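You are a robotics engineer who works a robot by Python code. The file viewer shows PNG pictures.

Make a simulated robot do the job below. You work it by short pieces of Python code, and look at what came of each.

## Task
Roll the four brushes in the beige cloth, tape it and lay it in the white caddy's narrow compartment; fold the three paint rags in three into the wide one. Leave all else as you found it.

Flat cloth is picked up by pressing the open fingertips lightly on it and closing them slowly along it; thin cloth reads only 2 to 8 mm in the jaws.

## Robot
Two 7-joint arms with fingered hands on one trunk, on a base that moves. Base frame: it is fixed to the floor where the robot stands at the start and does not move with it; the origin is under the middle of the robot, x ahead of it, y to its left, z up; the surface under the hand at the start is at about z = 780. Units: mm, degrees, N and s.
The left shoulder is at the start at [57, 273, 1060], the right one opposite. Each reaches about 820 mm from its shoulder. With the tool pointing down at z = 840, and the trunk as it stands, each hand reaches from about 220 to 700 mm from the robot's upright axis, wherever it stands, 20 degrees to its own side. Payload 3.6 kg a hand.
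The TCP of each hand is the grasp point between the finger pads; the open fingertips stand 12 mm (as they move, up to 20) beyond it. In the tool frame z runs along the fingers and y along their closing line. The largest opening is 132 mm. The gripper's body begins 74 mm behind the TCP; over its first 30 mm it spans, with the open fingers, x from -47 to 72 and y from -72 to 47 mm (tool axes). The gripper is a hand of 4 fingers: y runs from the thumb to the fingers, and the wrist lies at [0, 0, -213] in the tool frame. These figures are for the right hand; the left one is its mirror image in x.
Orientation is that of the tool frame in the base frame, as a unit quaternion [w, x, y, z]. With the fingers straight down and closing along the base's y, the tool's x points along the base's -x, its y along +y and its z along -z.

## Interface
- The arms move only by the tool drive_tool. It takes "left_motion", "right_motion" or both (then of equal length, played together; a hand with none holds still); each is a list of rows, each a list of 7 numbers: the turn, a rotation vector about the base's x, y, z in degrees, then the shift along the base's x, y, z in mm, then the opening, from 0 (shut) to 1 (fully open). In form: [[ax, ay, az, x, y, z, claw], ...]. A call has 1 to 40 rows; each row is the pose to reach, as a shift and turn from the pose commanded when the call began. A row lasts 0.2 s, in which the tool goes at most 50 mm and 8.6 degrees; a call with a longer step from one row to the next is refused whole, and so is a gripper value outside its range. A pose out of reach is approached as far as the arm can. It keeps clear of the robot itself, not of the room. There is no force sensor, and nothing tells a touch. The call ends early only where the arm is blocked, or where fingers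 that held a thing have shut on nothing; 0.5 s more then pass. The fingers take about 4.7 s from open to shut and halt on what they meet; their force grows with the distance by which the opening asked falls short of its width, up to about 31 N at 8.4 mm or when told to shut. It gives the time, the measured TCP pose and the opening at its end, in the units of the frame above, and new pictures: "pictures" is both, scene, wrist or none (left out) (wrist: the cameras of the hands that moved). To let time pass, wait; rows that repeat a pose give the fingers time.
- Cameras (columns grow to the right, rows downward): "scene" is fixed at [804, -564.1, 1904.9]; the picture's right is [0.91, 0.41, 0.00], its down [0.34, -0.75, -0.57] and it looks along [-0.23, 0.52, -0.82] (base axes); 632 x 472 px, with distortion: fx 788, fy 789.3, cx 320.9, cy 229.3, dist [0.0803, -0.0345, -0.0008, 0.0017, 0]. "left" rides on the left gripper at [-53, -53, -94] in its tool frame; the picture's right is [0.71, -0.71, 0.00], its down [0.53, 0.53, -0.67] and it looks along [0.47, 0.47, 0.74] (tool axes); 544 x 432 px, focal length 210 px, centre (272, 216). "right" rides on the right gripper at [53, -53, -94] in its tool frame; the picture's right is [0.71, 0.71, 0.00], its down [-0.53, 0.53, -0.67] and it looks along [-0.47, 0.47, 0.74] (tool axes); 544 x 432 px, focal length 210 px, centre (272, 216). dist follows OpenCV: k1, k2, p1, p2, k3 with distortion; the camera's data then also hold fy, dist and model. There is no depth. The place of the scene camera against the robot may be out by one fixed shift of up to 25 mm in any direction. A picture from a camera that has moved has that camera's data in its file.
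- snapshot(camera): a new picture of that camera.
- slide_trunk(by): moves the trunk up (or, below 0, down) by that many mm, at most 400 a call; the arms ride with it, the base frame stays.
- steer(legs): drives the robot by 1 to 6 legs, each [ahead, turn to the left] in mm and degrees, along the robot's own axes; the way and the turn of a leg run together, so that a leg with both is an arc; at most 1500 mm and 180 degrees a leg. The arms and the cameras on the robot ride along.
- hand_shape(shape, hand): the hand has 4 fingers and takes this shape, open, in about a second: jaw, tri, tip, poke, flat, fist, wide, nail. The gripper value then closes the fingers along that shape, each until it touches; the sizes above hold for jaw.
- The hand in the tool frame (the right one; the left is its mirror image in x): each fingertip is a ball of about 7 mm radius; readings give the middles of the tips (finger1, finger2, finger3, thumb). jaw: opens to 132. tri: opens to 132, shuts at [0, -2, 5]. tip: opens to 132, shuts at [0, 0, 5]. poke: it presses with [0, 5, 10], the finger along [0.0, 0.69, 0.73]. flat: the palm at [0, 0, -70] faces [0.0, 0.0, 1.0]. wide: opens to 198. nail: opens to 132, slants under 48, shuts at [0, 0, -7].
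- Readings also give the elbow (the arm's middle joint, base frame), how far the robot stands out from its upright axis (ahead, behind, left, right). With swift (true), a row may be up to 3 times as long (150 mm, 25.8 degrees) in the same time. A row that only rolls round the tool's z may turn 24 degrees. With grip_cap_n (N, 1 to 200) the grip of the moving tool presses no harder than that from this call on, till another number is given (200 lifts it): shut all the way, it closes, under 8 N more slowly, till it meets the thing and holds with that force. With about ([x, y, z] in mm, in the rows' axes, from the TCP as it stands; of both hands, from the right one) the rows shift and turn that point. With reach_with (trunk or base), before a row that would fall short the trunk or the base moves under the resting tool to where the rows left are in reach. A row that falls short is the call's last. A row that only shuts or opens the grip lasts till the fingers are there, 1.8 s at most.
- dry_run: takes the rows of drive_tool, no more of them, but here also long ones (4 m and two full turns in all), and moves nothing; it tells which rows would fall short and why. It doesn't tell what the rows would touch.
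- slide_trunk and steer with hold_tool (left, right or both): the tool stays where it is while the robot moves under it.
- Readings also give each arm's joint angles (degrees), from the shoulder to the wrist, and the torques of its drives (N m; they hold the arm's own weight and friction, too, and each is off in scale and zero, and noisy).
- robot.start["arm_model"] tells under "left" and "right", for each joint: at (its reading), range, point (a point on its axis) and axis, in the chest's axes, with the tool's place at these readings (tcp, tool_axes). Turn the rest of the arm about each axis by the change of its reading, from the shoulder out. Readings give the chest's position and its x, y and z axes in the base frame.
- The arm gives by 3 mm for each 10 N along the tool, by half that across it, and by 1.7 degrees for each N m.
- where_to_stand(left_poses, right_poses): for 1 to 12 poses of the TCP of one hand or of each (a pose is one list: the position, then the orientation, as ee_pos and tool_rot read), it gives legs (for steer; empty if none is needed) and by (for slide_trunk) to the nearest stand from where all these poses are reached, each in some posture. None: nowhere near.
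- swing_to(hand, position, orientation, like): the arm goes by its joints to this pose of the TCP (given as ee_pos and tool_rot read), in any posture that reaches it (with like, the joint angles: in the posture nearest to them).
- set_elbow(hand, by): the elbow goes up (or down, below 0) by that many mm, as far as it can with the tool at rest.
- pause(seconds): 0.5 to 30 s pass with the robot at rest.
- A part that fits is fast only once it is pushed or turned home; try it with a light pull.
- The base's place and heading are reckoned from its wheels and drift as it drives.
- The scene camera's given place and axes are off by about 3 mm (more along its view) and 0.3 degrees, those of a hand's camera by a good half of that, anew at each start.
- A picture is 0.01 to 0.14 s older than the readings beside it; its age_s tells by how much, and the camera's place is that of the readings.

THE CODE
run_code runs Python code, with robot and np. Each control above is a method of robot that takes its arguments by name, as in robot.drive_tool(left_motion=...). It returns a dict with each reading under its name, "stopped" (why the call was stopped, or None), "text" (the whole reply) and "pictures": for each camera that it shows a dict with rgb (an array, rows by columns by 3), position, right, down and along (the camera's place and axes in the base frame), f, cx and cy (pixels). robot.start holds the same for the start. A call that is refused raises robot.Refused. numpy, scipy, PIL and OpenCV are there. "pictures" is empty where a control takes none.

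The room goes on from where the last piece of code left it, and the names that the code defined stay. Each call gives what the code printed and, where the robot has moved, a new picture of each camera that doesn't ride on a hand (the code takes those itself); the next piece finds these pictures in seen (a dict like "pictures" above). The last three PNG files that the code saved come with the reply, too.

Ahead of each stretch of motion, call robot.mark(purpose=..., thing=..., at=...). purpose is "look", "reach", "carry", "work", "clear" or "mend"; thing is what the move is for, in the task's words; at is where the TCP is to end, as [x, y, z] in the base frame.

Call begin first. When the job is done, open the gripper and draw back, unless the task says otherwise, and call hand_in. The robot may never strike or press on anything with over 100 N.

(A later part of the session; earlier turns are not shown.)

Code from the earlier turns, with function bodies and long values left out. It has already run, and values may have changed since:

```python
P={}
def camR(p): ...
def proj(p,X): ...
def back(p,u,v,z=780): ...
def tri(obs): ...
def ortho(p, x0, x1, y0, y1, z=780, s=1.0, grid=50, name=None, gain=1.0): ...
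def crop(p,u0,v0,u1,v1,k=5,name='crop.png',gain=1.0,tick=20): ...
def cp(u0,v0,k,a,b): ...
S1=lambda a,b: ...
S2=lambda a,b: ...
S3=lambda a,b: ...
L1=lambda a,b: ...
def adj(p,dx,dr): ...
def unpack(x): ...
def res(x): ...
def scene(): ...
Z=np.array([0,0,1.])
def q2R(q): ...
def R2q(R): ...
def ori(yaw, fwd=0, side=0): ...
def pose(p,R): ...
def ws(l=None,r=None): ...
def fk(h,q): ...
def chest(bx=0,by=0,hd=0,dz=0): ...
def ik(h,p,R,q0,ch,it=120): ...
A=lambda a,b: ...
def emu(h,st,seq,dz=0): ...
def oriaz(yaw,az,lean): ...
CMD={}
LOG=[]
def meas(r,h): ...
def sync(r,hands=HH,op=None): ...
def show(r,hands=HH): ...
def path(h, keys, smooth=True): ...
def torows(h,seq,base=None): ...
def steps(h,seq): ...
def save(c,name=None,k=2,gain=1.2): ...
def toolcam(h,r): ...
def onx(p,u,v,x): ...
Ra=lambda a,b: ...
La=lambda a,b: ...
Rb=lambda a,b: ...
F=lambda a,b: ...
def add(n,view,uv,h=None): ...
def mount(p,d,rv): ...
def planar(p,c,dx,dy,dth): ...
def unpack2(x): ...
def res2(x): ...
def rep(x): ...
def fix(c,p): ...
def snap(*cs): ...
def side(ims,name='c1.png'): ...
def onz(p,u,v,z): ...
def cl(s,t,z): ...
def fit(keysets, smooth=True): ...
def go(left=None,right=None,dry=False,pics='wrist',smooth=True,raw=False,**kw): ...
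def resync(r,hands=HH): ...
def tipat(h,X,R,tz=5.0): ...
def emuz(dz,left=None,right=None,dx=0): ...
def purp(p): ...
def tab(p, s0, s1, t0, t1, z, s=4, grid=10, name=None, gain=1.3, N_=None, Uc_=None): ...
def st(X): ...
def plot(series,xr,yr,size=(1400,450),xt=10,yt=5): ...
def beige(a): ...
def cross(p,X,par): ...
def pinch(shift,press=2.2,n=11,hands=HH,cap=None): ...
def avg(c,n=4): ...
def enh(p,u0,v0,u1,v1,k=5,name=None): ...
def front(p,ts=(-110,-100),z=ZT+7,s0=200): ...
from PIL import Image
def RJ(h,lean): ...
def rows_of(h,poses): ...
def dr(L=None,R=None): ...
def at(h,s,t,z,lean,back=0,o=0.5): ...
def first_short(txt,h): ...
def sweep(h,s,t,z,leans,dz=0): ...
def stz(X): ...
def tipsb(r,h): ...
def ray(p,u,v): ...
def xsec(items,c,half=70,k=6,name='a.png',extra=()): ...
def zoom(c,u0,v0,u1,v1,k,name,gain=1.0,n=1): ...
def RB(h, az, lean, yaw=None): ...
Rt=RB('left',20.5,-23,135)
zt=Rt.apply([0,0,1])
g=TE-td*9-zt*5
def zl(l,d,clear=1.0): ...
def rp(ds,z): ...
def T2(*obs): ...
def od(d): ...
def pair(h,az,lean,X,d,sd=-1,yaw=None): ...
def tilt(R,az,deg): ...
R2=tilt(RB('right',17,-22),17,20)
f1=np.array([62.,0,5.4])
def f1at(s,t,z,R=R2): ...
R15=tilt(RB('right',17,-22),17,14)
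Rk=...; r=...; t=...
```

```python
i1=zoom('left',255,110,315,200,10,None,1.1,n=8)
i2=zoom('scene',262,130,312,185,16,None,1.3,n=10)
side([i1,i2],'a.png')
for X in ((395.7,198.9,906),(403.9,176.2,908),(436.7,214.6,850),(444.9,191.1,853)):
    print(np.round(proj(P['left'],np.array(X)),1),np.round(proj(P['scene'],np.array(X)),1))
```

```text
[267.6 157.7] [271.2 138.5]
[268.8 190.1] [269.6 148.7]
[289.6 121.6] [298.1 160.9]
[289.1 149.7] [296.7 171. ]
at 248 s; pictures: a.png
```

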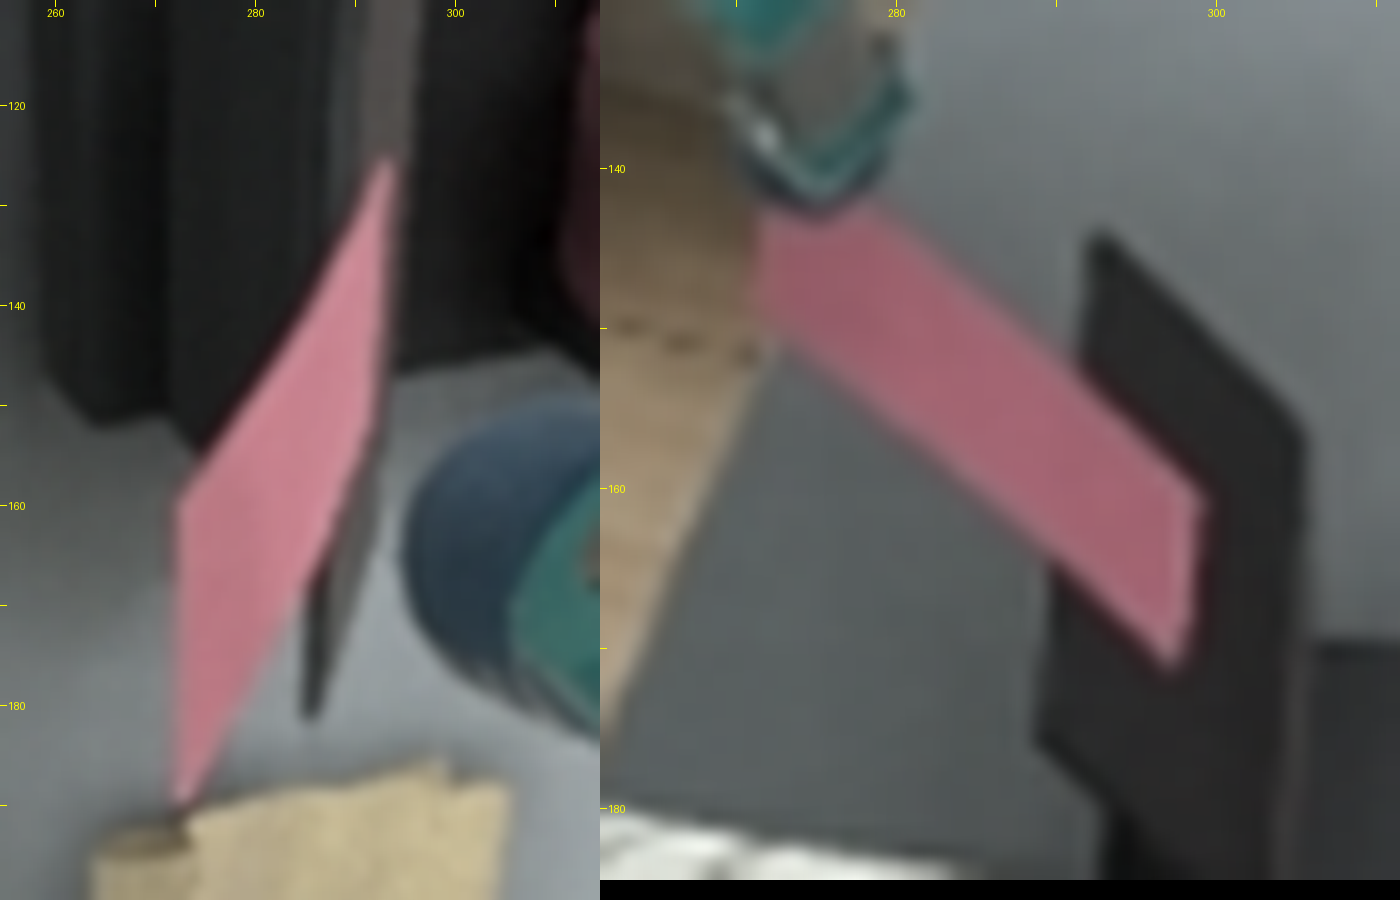

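```python
C=[]
for a,b in (((272.0,159.5),(272,139.5)),((272.2,191.5),(270.7,149.3)),((293.7,124),(299.4,160.5)),((291.5,153),(297.7,172))):
    X,e=tri([(P['left'],*a),(P['scene'],*b)]); C.append(X); print(np.round(X,1),e)
C=np.array(C); TE=C[:2].mean(0); TR=C[2:].mean(0); td=(TE-TR); print(TE,np.linalg.norm(td),np.linalg.norm(C[0]-C[1])); td/=np.linalg.norm(td); print(td,np.degrees(np.arctan2(-td[1],-td[0])),np.degrees(np.arccos(td[2])), np.degrees(np.arctan2(*(C[0]-C[1])[[1,0]]))-90)
pl,Rl=meas(r,'left')[:2]
# tape corners in a frame (lateral, along width, along tool z) of the left hand
def lf(X):
    v=Rl.inv().apply(X-pl); return np.round([(v[0]-v[1])/2**.5,(v[0]+v[1])/2**.5,v[2]],1)
print([lf(x) for x in C]); print(Rl.apply([1,-1,0])/2**.5,Rl.apply([1,1,0])/2**.5)
```

```text
[398.5 197.9 906.2] [0.7 0.7]
[406.5 175.5 908.6] [0.2 0.2]
[439.6 214.1 853.1] [0. 0.]
[448.  188.9 854.4] [0. 0.]
[402.5 186.7 907.4] 69.30405832272747 23.9064844759743
[-0.5959247  -0.21355171  0.77412494] 19.715319044650528 39.27423614399884 19.653824058053303
[array([ -0.6, -10.2,  33.7]), array([ 0. , 13.6, 31.4]), array([ 19.5, -11. ,  99.8]), array([19.1, 15.6, 98.3])]
[0.86295547 0.32279914 0.38872686] [ 0.35008065 -0.93671931  0.00068988]
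at 248 s; pictures: none, as the robot has not moved
```

```python
G0=TE-td*10.5; zt=Rt.apply([0,0,1]); g=G0-zt*5.5
robot.mark(purpose='reach',thing='tape',at=[float(x) for x in g])
Lk=[(6,g,Rt,0.17)]
t=go(Lk,None,dry=True)
if t.startswith('every'):
    r=go(Lk,None,pics='none')
    snap('left'); i1=zoom('left',215,110,335,260,5,None,1.1)
    r=robot.drive_tool(left_motion=[[0,0,0,0,0,0,0.0]],grip_cap_n=25); LOG.append(r); CMD['left'][2]=0.0; show(r,('left',))
    snap(); i2=zoom('left',215,110,335,260,5,None,1.1)
    side([i1,i2],'a.png'); zoom('scene',240,110,320,190,10,'b.png',1.3,n=4)
```

```text
6 rows {'left': (np.float64(6.3), np.float64(0.0))}
every row is in reach
left fingertips at the last pose, as now bent (base frame): [[386.0, 200.0, 892.0], [399.0, 166.0, 892.0], [430.0, 178.0, 907.0], [418.0, 212.0, 907.0]]
t 250.2 stopped None
left pos [406.1 188.4 903.9] d [-0.6  0.2 -0.4] rot err [-0.   0.1 -0.1] w 25.0 q [130.  57. -77. 140. -74.  87. 166.] tq [8.66, 0.92, 3.19, -2.96, -0.16, 0.11, 0.16]
   tips [[-16.2, 0.1, 4.2], [0.2, 16.6, 4.1], [16.0, -0.5, 3.0], [-0.9, -17.2, 4.1]]
t 252.0 stopped None
left pos [406.1 188.5 904. ] d [-0.6  0.3 -0.3] rot err [-0.   0.1 -0.1] w 0.0 q [130.  57. -77. 140. -74.  87. 166.] tq [8.85, 1.03, 3.38, -2.96, -0.09, 0.21, 0.16]
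   tips [[-8.5, -0.2, 8.5], [0.0, 6.5, 10.2], [6.6, 0.2, 10.3], [-0.8, -4.2, 5.9]]
at 252 s; pictures: scene, a.png, b.png
```

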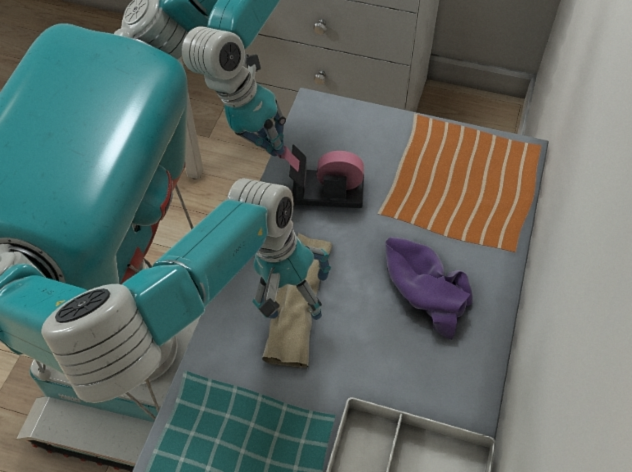

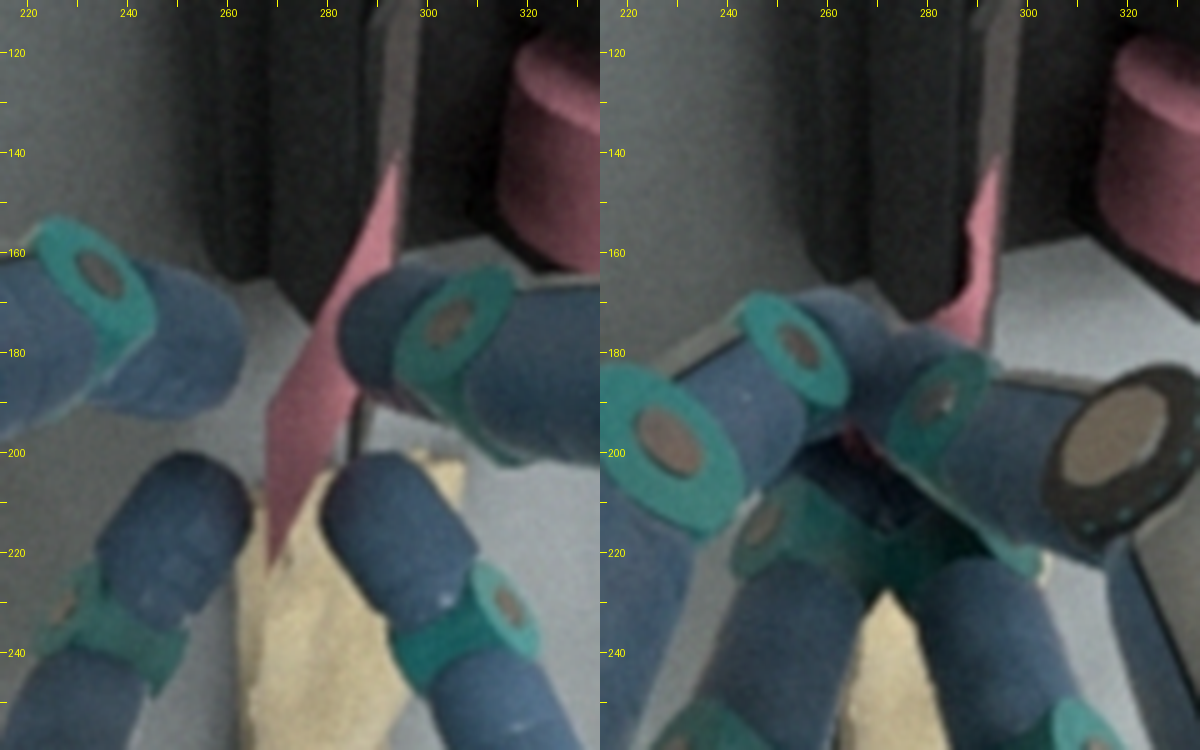

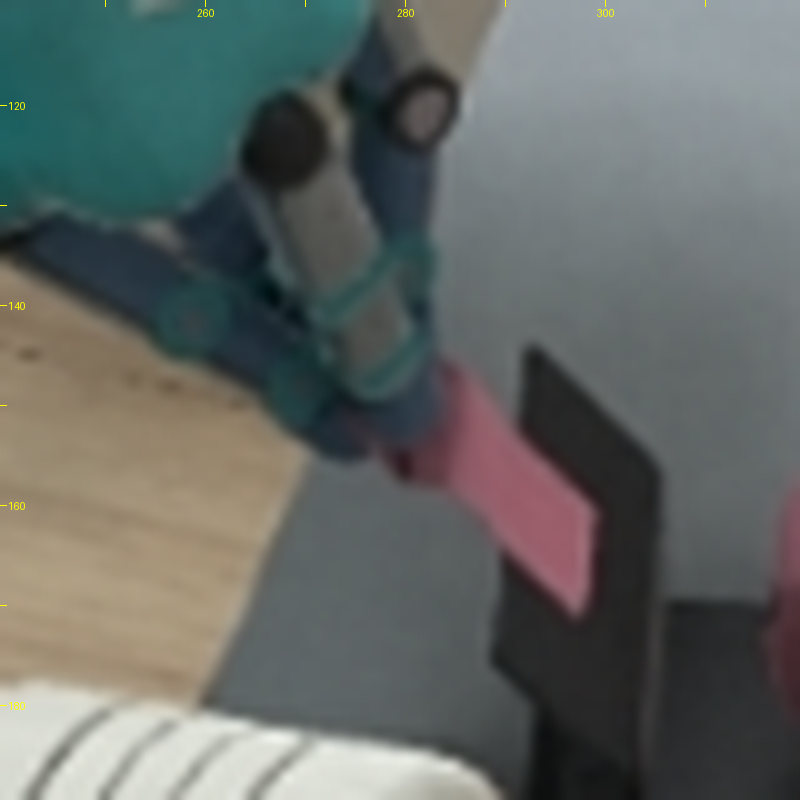

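```python
nt=np.cross(td,(C[0]-C[1])/np.linalg.norm(C[0]-C[1])); nt*=np.sign(nt[2]); print(nt)
def GP(L,ang,base=TR): a=np.radians(ang); return base+L*(td*np.cos(a)+nt*np.sin(a))
def tcpG(G,R): return G-R.apply([0,0,8.5])
Ra=RB('left',20,-14,135); Rb_=RB('left',20,-4,135); Rc=RB('left',20,0,135)
E=TR+22*td
Lk=[(4,tcpG(GP(34,45,E),Ra),Ra,0.0),(6,tcpG(GP(60,52),Rb_),Rb_,0.0),(4,tcpG(GP(88,50),Rc),Rc,0.0)]
robot.mark(purpose='carry',thing='tape',at=[float(x) for x in Lk[-1][1]])
print([np.round(k[1]) for k in Lk])
t=go(Lk,None,dry=True)
if t.startswith('every'):
    r=go(Lk,None,pics='none')
    snap()
    Image.fromarray(P['left']['rgb']).resize((1088,864),Image.LANCZOS).save('left.png')
    zoom('scene',240,100,380,220,7,'b.png',1.3,n=4)
    zoom('right',215,220,335,330,7,'c.png',1.6,n=4)
```

```text
[0.70390419 0.31887661 0.62983442]
[array([431., 199., 913.]), array([455., 208., 921.]), array([458., 211., 948.])]
14 rows {'left': (np.float64(9.1), np.float64(2.3))}
every row is in reach
left fingertips at the last pose, as now bent (base frame): [[450.0, 214.0, 939.0], [454.0, 205.0, 938.0], [463.0, 208.0, 938.0], [459.0, 214.0, 942.0]]
t 255.5 stopped None
left pos [457.5 211.3 948.7] d [-0.   0.4  0.2] rot err [-0.3 -0.2 -0.1] w 0.0 q [123.  62. -76. 114. -57.  93. 135.] tq [11.24, 0.74, 4.09, -3.11, 0.16, -0.01, 0.16]
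   tips [[-8.4, -0.5, 8.6], [0.0, 6.5, 10.2], [4.6, 0.0, 9.7], [0.6, -3.0, 5.8]]
at 257 s; pictures: scene, left.png, b.png, c.png
```

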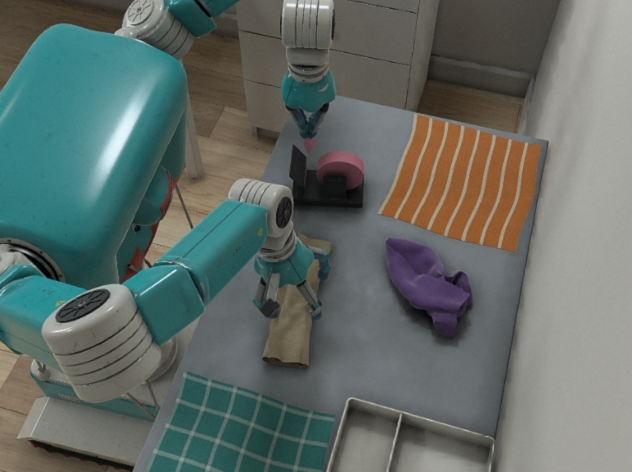

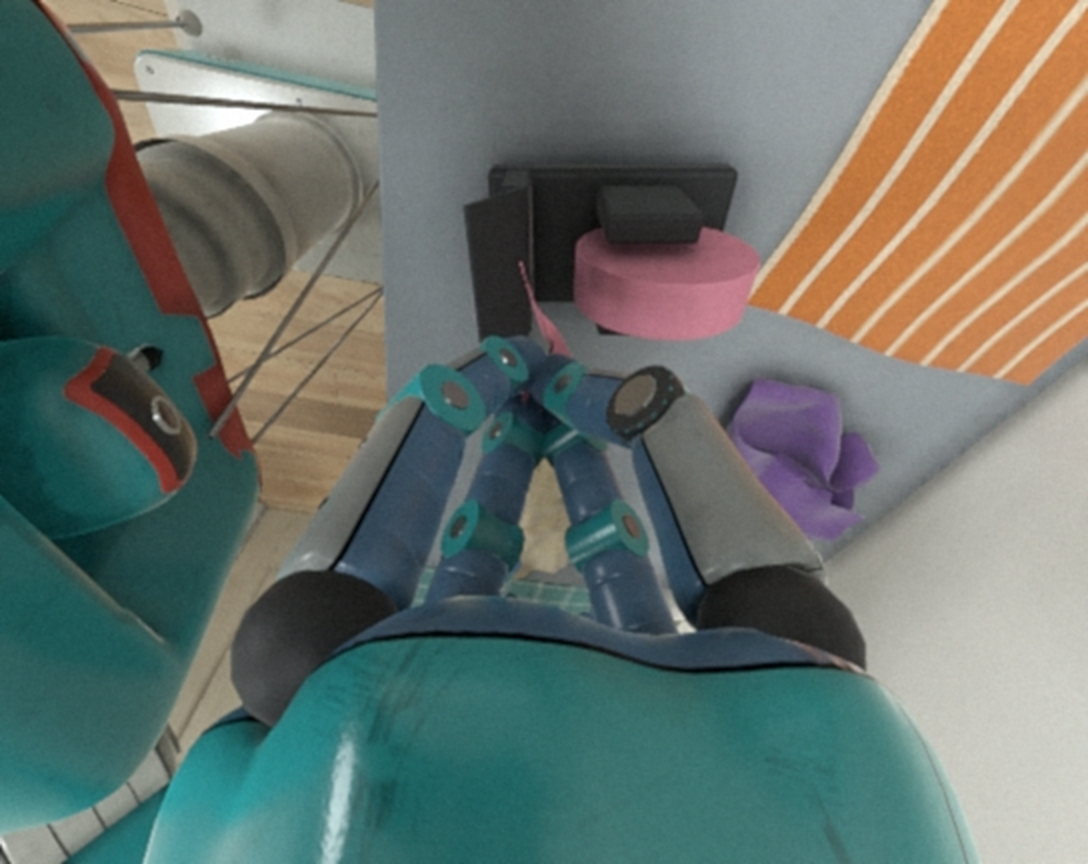

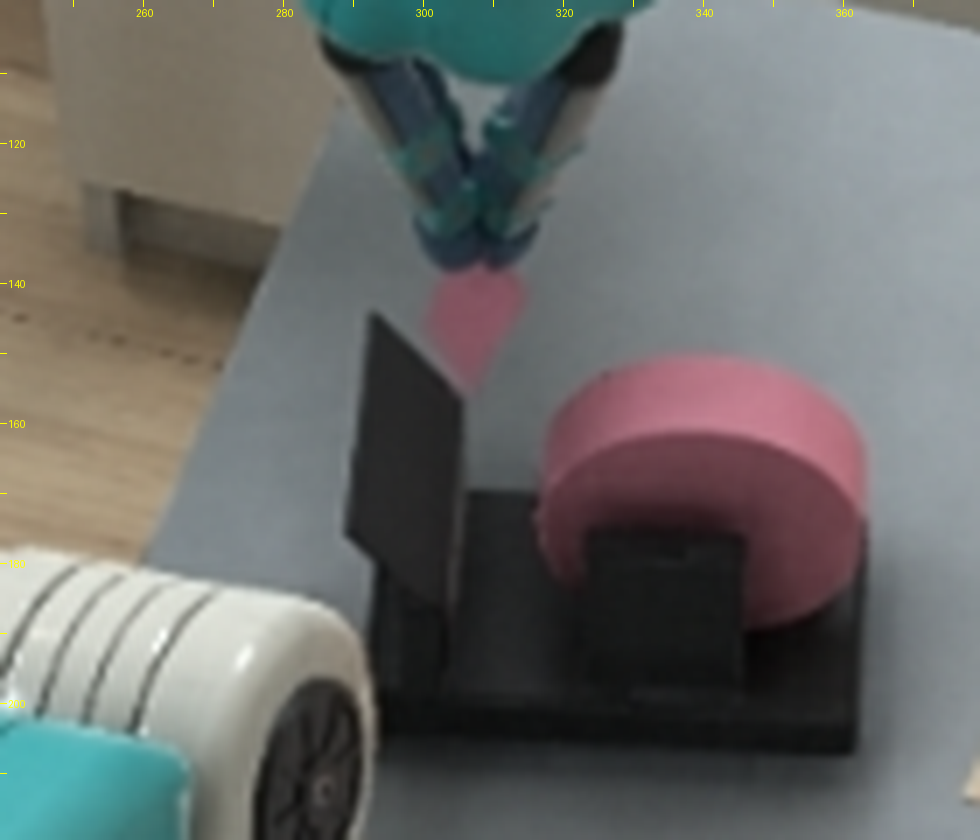

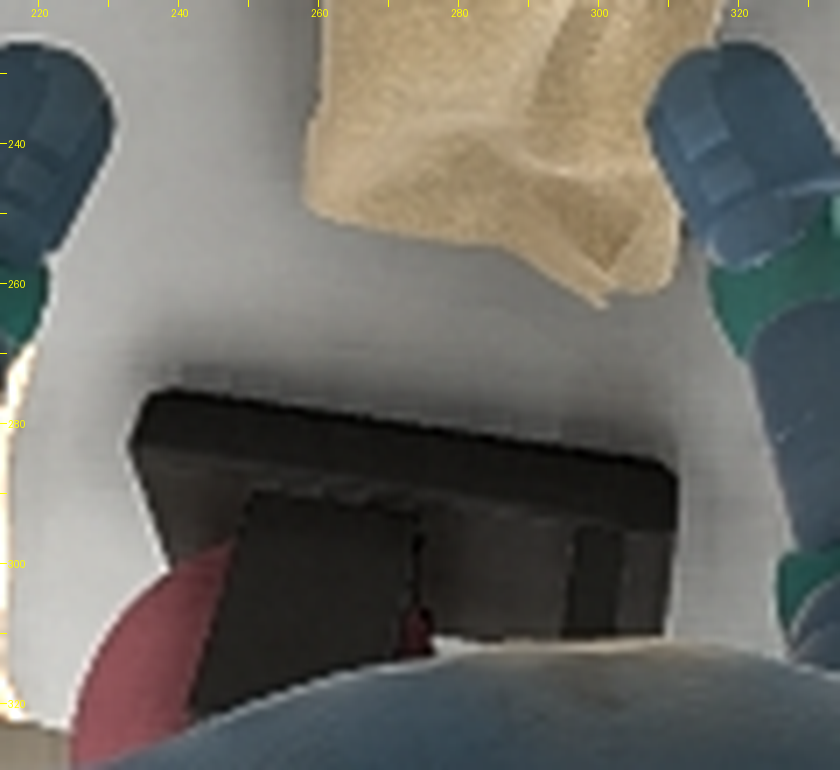

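```python
i1=zoom('left',240,120,305,210,10,None,1.2,n=8)
i2=zoom('scene',290,120,325,165,20,None,1.4,n=10)
side([i1,i2],'a.png')
pl,Rl=meas(r,'left')[:2]
```

```text
at 262 s; pictures: a.png
```

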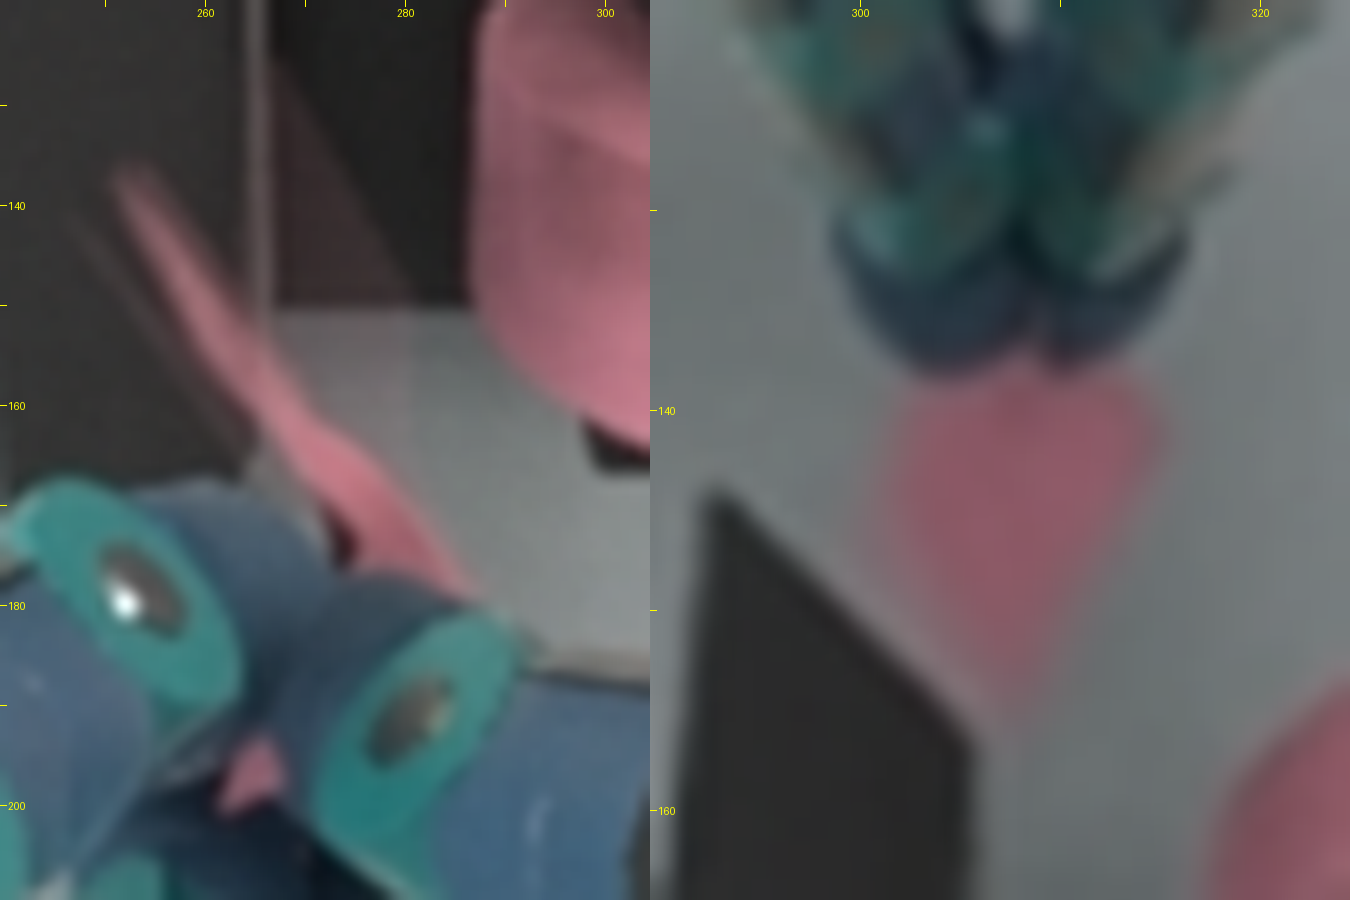

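```python
ims=[]
for i in range(3):
    snap('left','scene'); ims.append(zoom('left',235,115,305,215,5,None,1.2)); ims.append(zoom('scene',290,120,325,170,10,None,1.4))
side(ims[:2]+ims[4:],'a.png')
rr=robot.snapshot(camera='left'); print(rr.get('left_fingertips'),rr.get('t'),rr['text'][:200])
```

```text
None None taken
at 265 s; pictures: a.png
```

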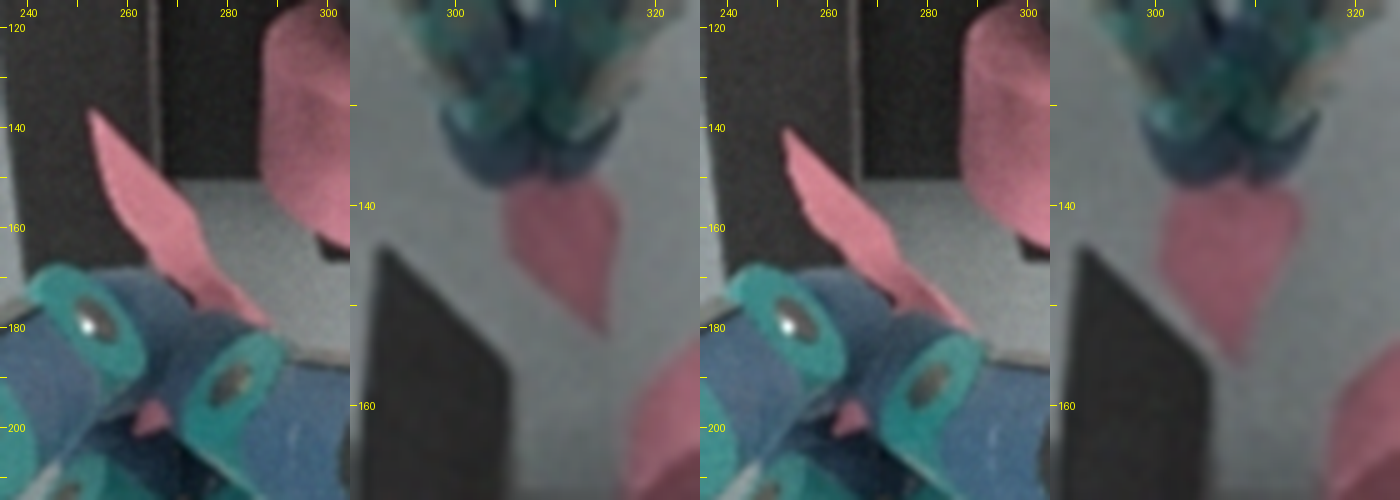

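```python
AZ=13
def LG(s,t,z,lean,az=AZ,yaw=135):
    R=RB('left',az,lean,yaw); return (cl(s,t,z)-R.apply([0,0,8.5]),R,0.0)
for lean in (-30,-40,-50,-60):
    Ls=[LG(60,60,935,-15),LG(78,-28,880,lean),LG(76,-30,842,lean),LG(62,-32,815,lean),LG(62,-32,815,lean),LG(75,-30,795,lean)]
    Rs=[pair('right',AZ,10,cl(170,-60,860),14,1),pair('right',AZ,25,cl(160,-25,850),9,1),pair('right',AZ,25,cl(150,-22,845),9,1),pair('right',AZ,25,cl(130,-23,835),9,1),pair('right',AZ,25,cl(114,-25,808),9,1),pair('right',AZ,25,cl(114,-25,808),9,1)]
    print(lean,dr(Ls,Rs).split('left fingertips')[0])
```

```text
-30 every row is in reach

-40 every row is in reach

-50 left hand would fall short: row 3, 4, 5 (row 3: the arm would meet the robot's body; short by 38.0 mm and 0.0 degrees; another posture of the arm reaches the last pose; with reach_with the robot looks for a place from which the rows are in reach)

-60 left hand would fall short: row 2, 3, 4, 5, 6 (row 2: the arm would meet the robot's body; short by 16.0 mm and 7.0 degrees; the last pose is in reach with the trunk moved by -150.0 mm; with reach_with the robot looks for a place from which the rows are in reach)
at 267 s; pictures: scene
```

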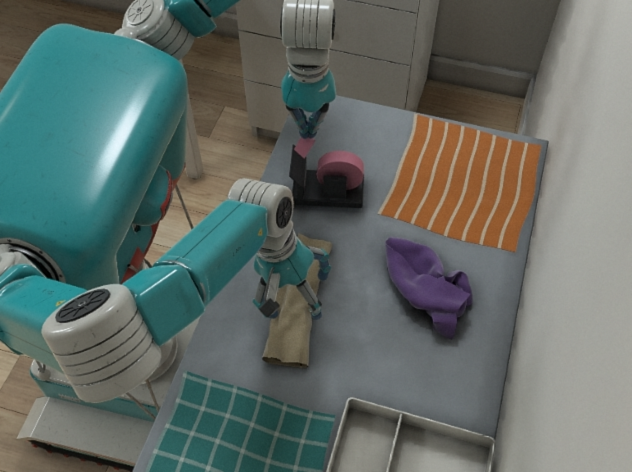

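```python
l1=LG(62,95,940,-12,17); l2=LG(76,-30,872,-40)
r1=pair('right',AZ,14,cl(178,-48,858),20,1); r2=pair('right',AZ,24,cl(166,-24,846),13,1)
robot.mark(purpose='carry',thing='tape',at=[float(x) for x in l2[0]])
Lk=[(7,*l1),(10,*l2)]; Rk=[(8,*r1),(9,*r2)]
t=go(Lk,Rk,dry=True)
if t.startswith('every'):
    r=go(Lk,Rk,pics='none',grip_cap_n=6)
    snap()
    Image.fromarray(P['left']['rgb']).resize((1088,864),Image.LANCZOS).save('left.png')
    Image.fromarray(np.clip(P['right']['rgb']*1.4,0,255).astype('uint8')).resize((1088,864),Image.LANCZOS).save('right.png')
    zoom('scene',220,220,360,380,6,'b.png',1.3)
```

```text
17 rows {'left': (np.float64(16.1), np.float64(2.8)), 'right': (np.float64(6.1), np.float64(3.3))}
every row is in reach
left fingertips at the last pose, as now bent (base frame): [[487.0, -6.0, 868.0], [491.0, -16.0, 867.0], [497.0, -13.0, 873.0], [492.0, -8.0, 875.0]]
right fingertips at the last pose, as now bent (base frame): [[549.0, -35.0, 865.0], [534.0, 28.0, 865.0], [592.0, 42.0, 839.0], [607.0, -22.0, 838.0]]
t 270.5 stopped None
left pos [487.1 -11.1 878.3] d [-0.4  0.2 -0.2] rot err [-0.1  0.2 -0.1] w 0.0 q [140.  16. -88. 109. -92.  83. 171.] tq [9.99, 5.84, 3.49, -2.63, -0.32, 0.33, 0.18]
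   tips [[-8.0, 0.0, 8.4], [0.0, 7.4, 10.5], [5.4, -0.6, 10.0], [0.6, -3.0, 5.8]]
right pos [572.1   4.2 856. ] d [0.  0.5 0.1] rot err [ 0.1 -0.2 -0.1] w 25.4 q [ 121.   36. -100.   75.  139.  -93.  -83.] tq [17.26, 5.52, 3.01, -1.69, 0.1, -0.08, 0.04]
   tips [[16.7, 0.5, 3.7], [-0.6, 16.7, 3.9], [-17.6, 0.7, 4.3], [0.1, -18.4, 4.1]]
at 271 s; pictures: scene, left.png, right.png, b.png
```

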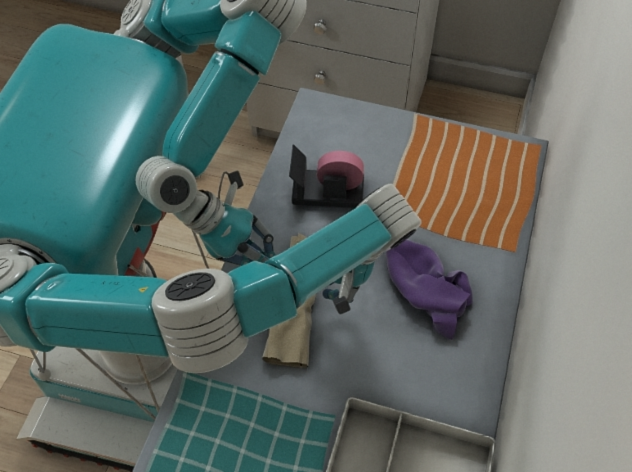

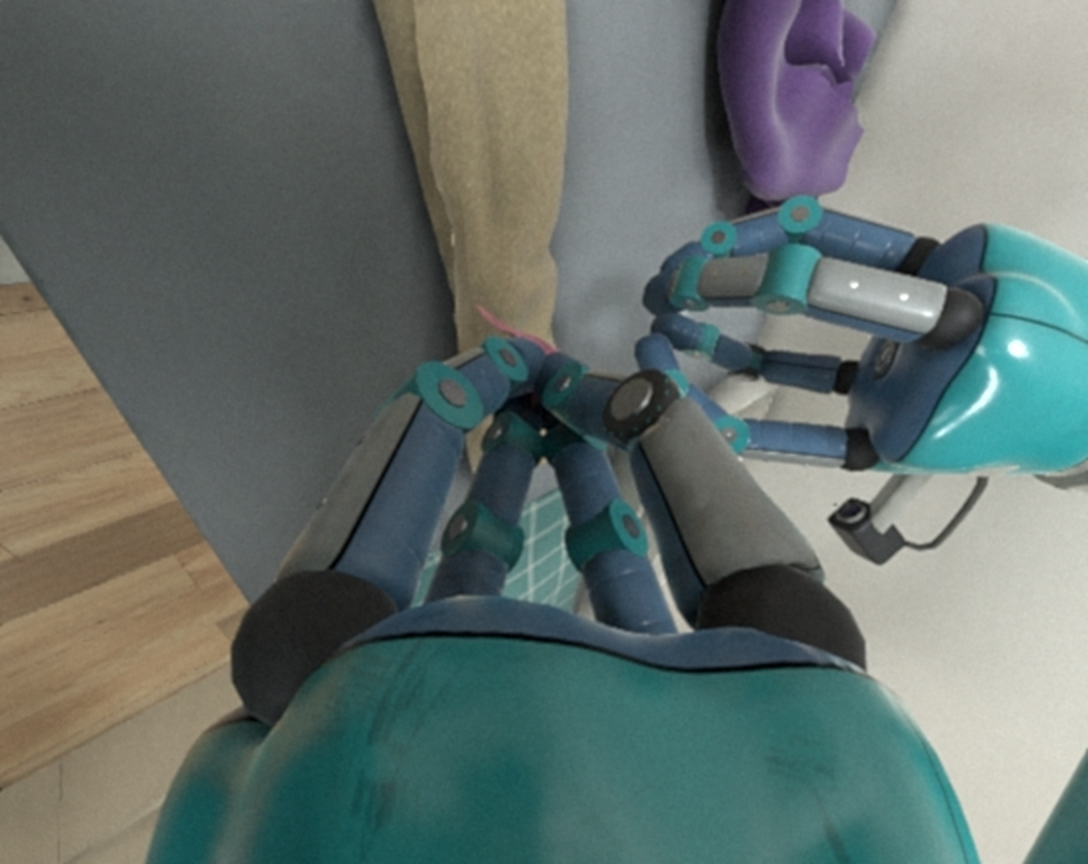

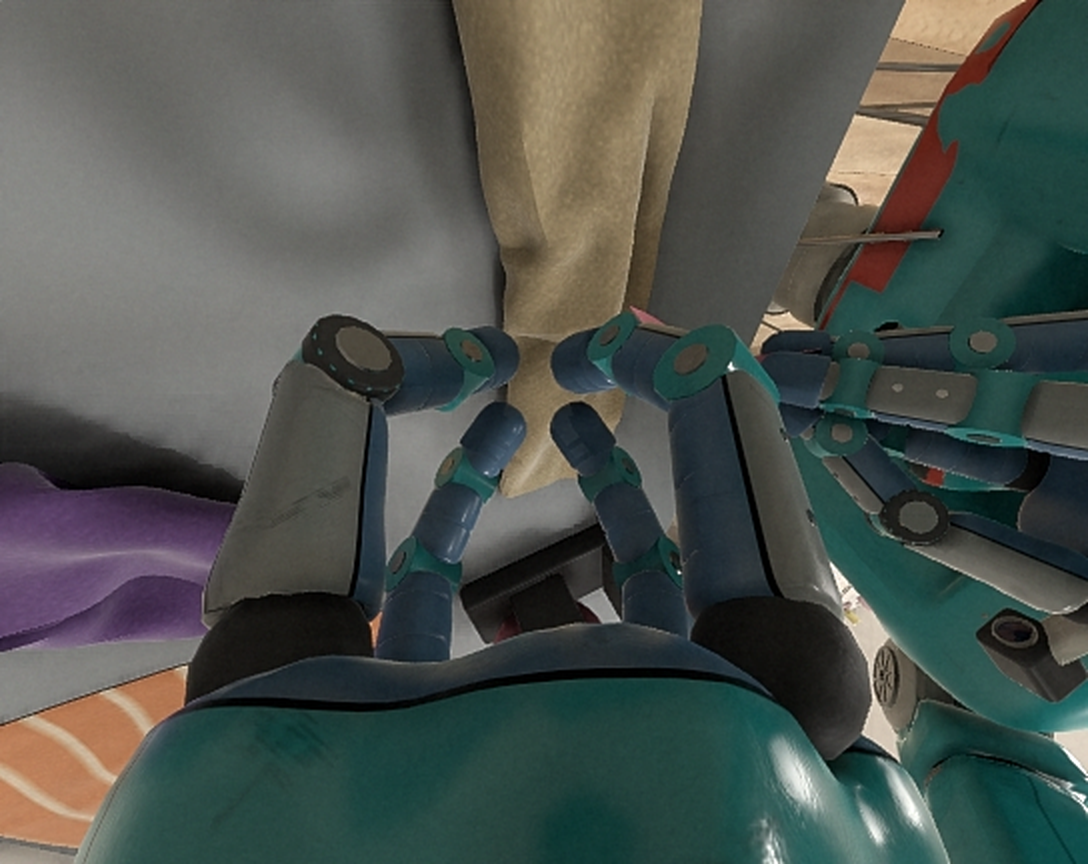

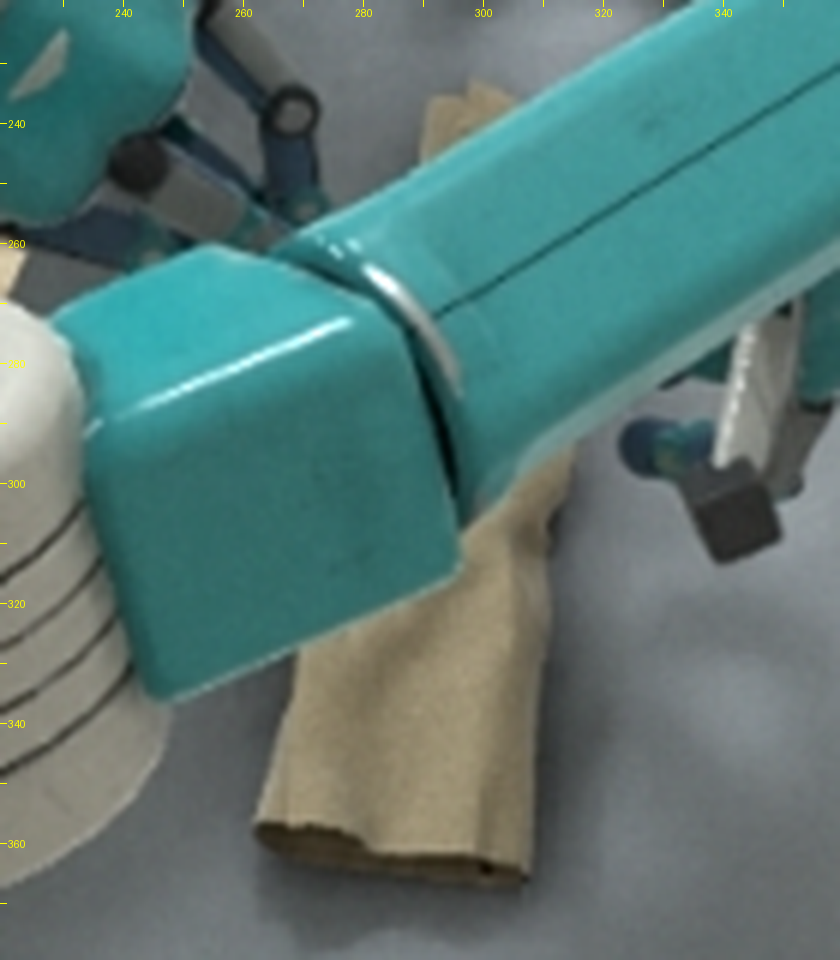

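```python
ims=[]
for i in range(2):
    snap('left','right'); ims.append(zoom('left',225,135,295,205,5,None,1.2)); ims.append(zoom('right',300,135,400,205,4,None,1.7))
side(ims,'a.png')
pl,Rl=meas(r,'left')[:2]; G=pl+Rl.apply([0,0,8.5]); print(stz(G))
for c,u,v in (('left',239.5,153.5),('right',315,155)):
    o=np.asarray(P[c]['position']); d=ray(P[c],u,v)
    for lam in range(90,220,10):
        X=o+d*lam; print(c,lam,np.round(stz(X)),round(np.linalg.norm(X-G)),lf(X))
```

```text
[ 75.55034714 -29.80469029 871.7658856 ]
left 90 [ 48.   4. 881.] 45 [-12.5 -36.7 -13.5]
left 100 [ 53.   0. 873.] 38 [-13.9 -32.5  -4.5]
left 110 [ 58.  -3. 865.] 32 [-15.3 -28.2   4.4]
left 120 [ 63.  -7. 857.] 30 [-16.7 -24.   13.4]
left 130 [ 68. -11. 850.] 30 [-18.1 -19.8  22.4]
left 140 [ 73. -14. 842.] 34 [-19.5 -15.6  31.3]
left 150 [ 78. -18. 834.] 40 [-20.9 -11.4  40.3]
left 160 [ 84. -22. 826.] 47 [-22.4  -7.1  49.2]
left 170 [ 89. -25. 818.] 55 [-23.8  -2.9  58.2]
left 180 [ 94. -29. 811.] 64 [-25.2   1.3  67.1]
left 190 [ 99. -33. 803.] 73 [-26.6   5.5  76.1]
left 200 [104. -37. 795.] 82 [-28.    9.8  85. ]
left 210 [109. -40. 787.] 91 [-29.4  14.   94. ]
right 90 [151. -61. 876.] 82 [57.4 39.6 51.4]
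right 100 [145. -57. 868.] 75 [48.6 35.3 53.6]
right 110 [140. -54. 861.] 69 [39.9 31.  55.8]
right 120 [134. -50. 854.] 64 [31.1 26.6 57.9]
right 130 [128. -46. 846.] 61 [22.3 22.3 60.1]
right 140 [122. -43. 839.] 58 [13.6 18.  62.3]
right 150 [116. -39. 832.] 58 [ 4.8 13.7 64.4]
right 160 [111. -35. 825.] 59 [-3.9  9.4 66.6]
right 170 [105. -32. 817.] 62 [-12.7   5.   68.8]
right 180 [ 99. -28. 810.] 66 [-21.4   0.7  71. ]
right 190 [ 93. -24. 803.] 71 [-30.2  -3.6  73.1]
right 200 [ 87. -21. 796.] 78 [-38.9  -7.9  75.3]
right 210 [ 82. -17. 788.] 85 [-47.7 -12.3  77.5]
at 274 s; pictures: a.png
```

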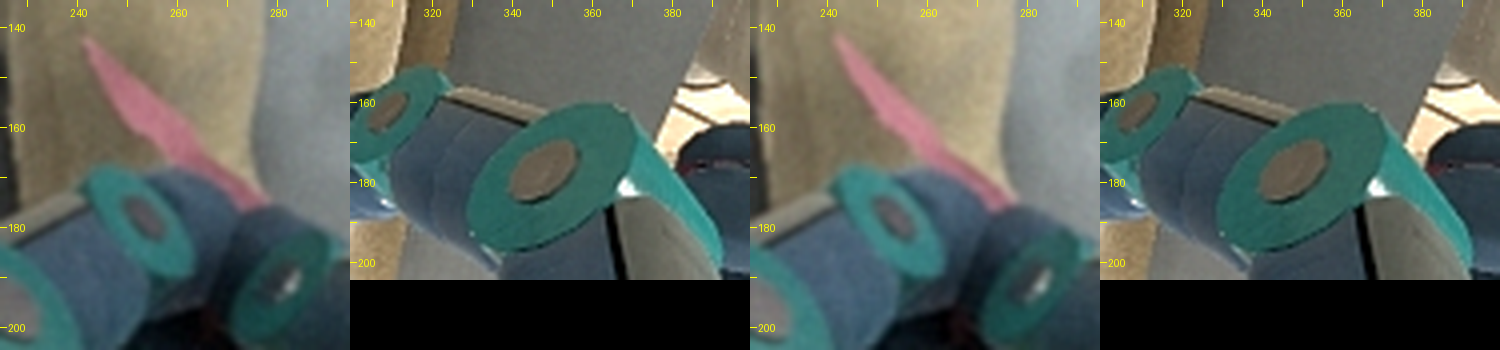

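```python
l2=LG(88,-29,866,-42,AZ,90)
Lk=[(5,*l2)]
t=go(Lk,None,dry=True)
if t.startswith('every'):
    r=go(Lk,None,pics='none')
    ims=[]
    for i in range(2):
        snap('left','right'); ims.append(zoom('left',205,95,325,225,4,None,1.2))
    side(ims,'a.png')
    Image.fromarray(P['left']['rgb']).resize((1088,864),Image.LANCZOS).save('left.png')
    Image.fromarray(np.clip(P['right']['rgb']*1.4,0,255).astype('uint8')).resize((1088,864),Image.LANCZOS).save('right.png')
```

```text
6 rows {'left': (np.float64(2.2), np.float64(7.5))}
every row is in reach
left fingertips at the last pose, as now bent (base frame): [[502.0, 0.0, 866.0], [500.0, -9.0, 859.0], [507.0, -14.0, 865.0], [505.0, -8.0, 870.0]]
t 276.0 stopped None
left pos [499.4  -8.9 872.2] d [ 0.3  0.1 -0.1] rot err [-0.1  0.2 -0.3] w 0.0 q [141.  16. -91. 109. -94.  82. 126.] tq [10.18, 6.42, 3.74, -2.93, -0.13, 0.4, 0.16]
   tips [[-8.7, 0.4, 7.2], [0.0, 7.4, 10.5], [7.2, 0.6, 9.7], [0.2, -4.1, 6.9]]
at 276 s; pictures: scene, a.png, left.png, right.png
```

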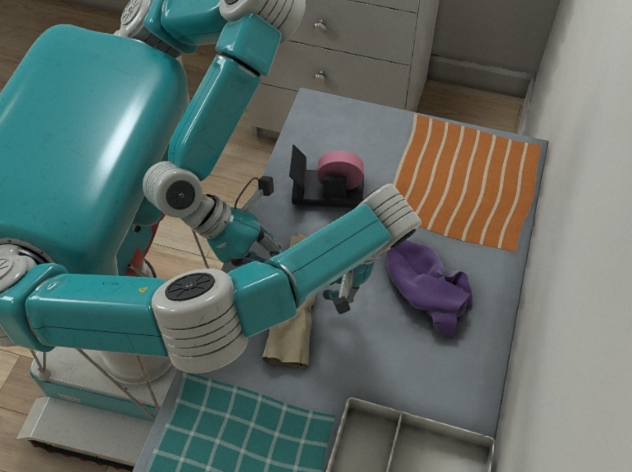

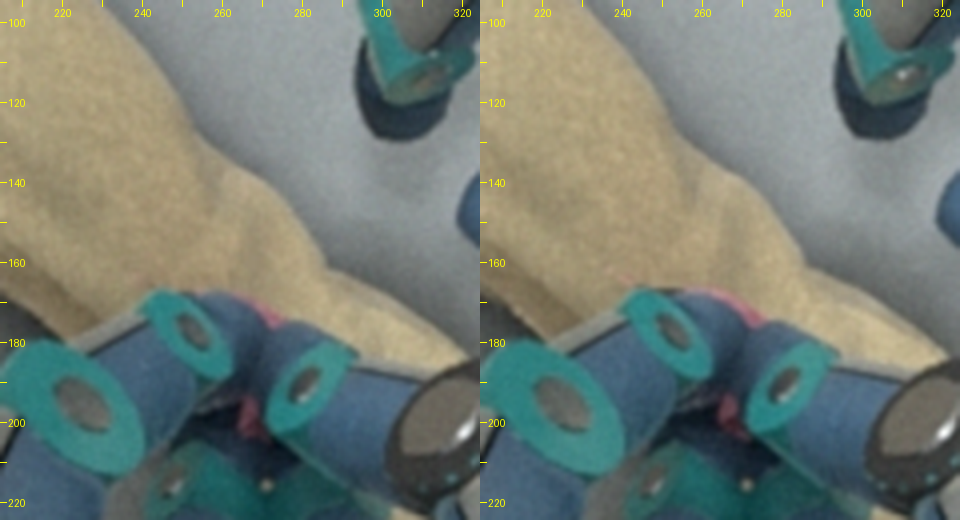

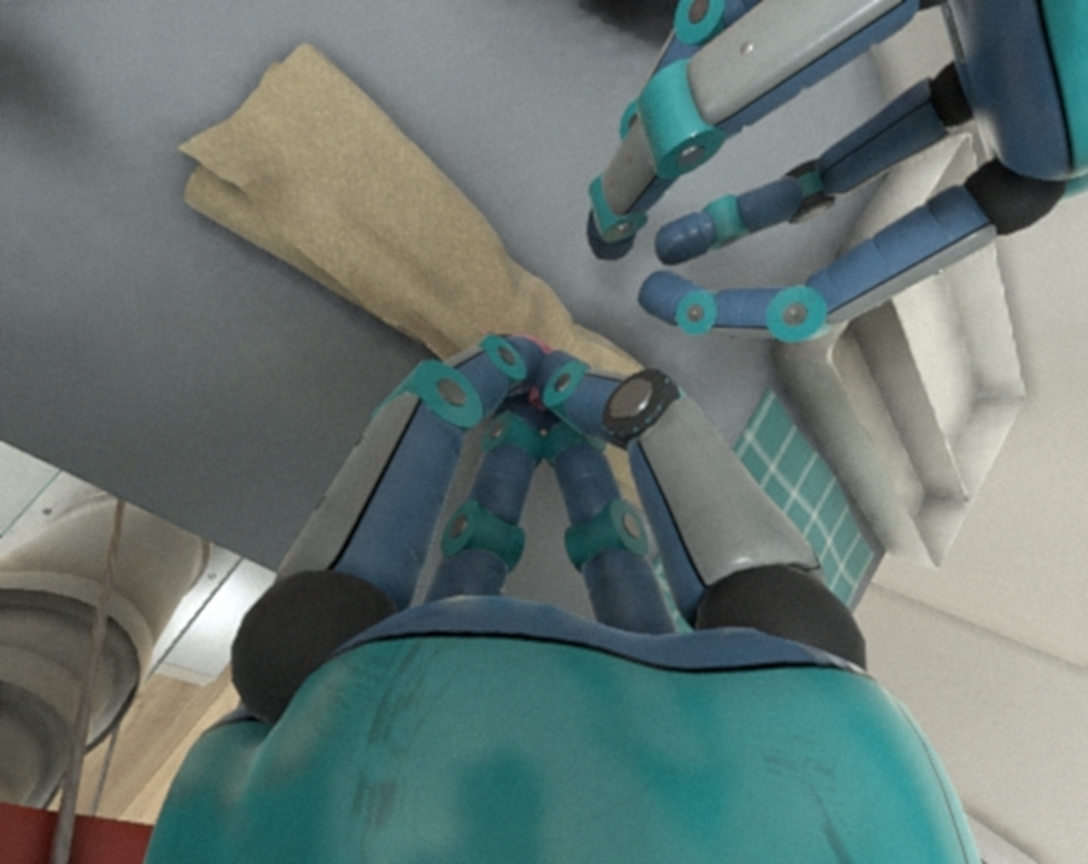

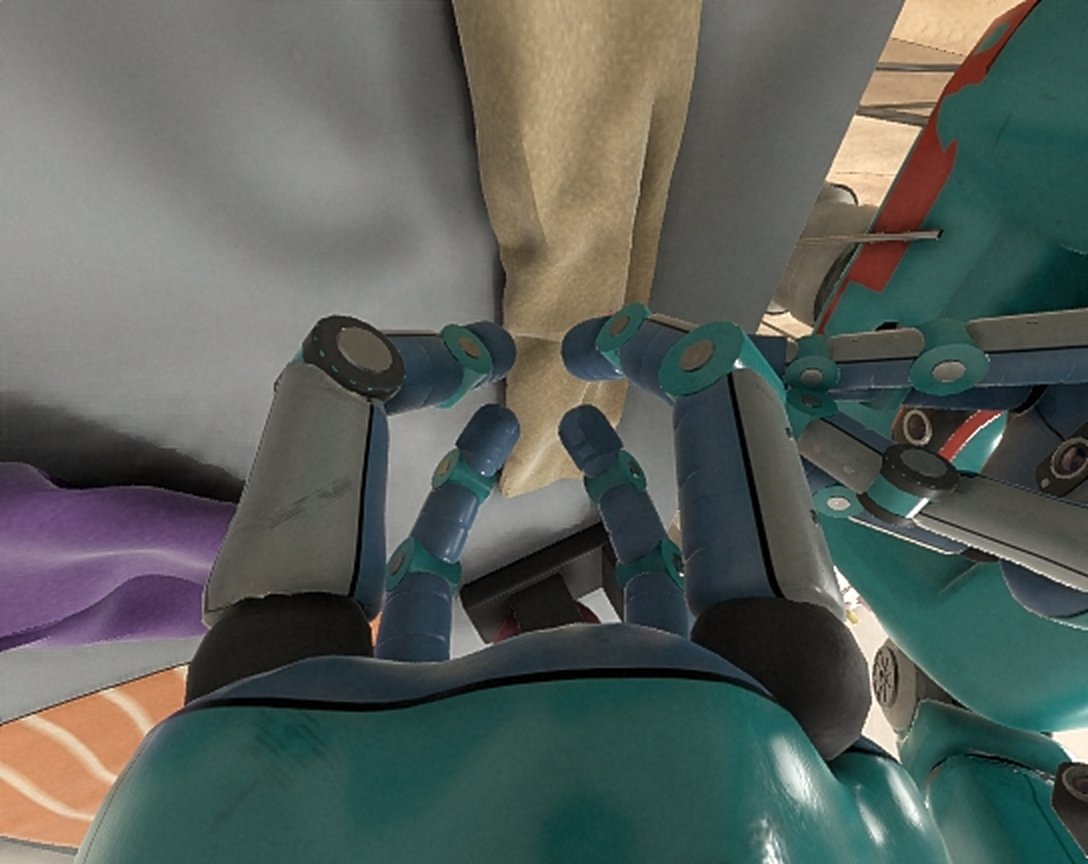

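```python
def pink(c,n=1):
    out=[]
    for i in range(n):
        snap(c); im=P[c]['rgb'].astype(float)
        m=(im[...,0]>im[...,1]*1.28)&(im[...,2]>im[...,1]*0.98)&(im[...,0]>70)
        out.append(m)
    return out
ms=pink('left',10); S=np.sum(ms,0)[120:215,215:300]
for m in ms:
    v,u=np.nonzero(m[120:190,215:290]); 
    if len(u): i=np.argmin(u); print((u[i]+215,v[i]+120),len(u),end='; ')
pl,Rl=meas(r,'left')[:2]; G=pl+Rl.apply([0,0,8.5]); print('\n',stz(G))
for c,u,v in (('left',238,163),):
    o=np.asarray(P[c]['position']); d=ray(P[c],u,v)
    for lam in range(140,200,10):
        X=o+d*lam; print(c,lam,np.round(stz(X)),round(np.linalg.norm(X-G)))
ims=[]
for i in range(4):
    snap('left'); ims.append(zoom('left',220,135,290,205,5,None,1.2))
side(ims,'a.png')
```

```text
(np.int64(268), np.int64(170)) 19; (np.int64(267), np.int64(169)) 21; (np.int64(266), np.int64(169)) 23; (np.int64(268), np.int64(170)) 20; (np.int64(266), np.int64(169)) 24; (np.int64(266), np.int64(169)) 21; (np.int64(265), np.int64(168)) 22; (np.int64(267), np.int64(169)) 19; (np.int64(266), np.int64(169)) 20; (np.int64(268), np.int64(169)) 20; 
 [ 88.24369448 -28.97694452 865.85964861]
left 140 [ 93.  -5. 846.] 32
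left 150 [ 96.  -7. 836.] 38
left 160 [ 98.  -9. 827.] 45
left 170 [101. -11. 818.] 53
left 180 [104. -13. 808.] 62
left 190 [107. -14. 799.] 71
at 276 s; pictures: a.png
```

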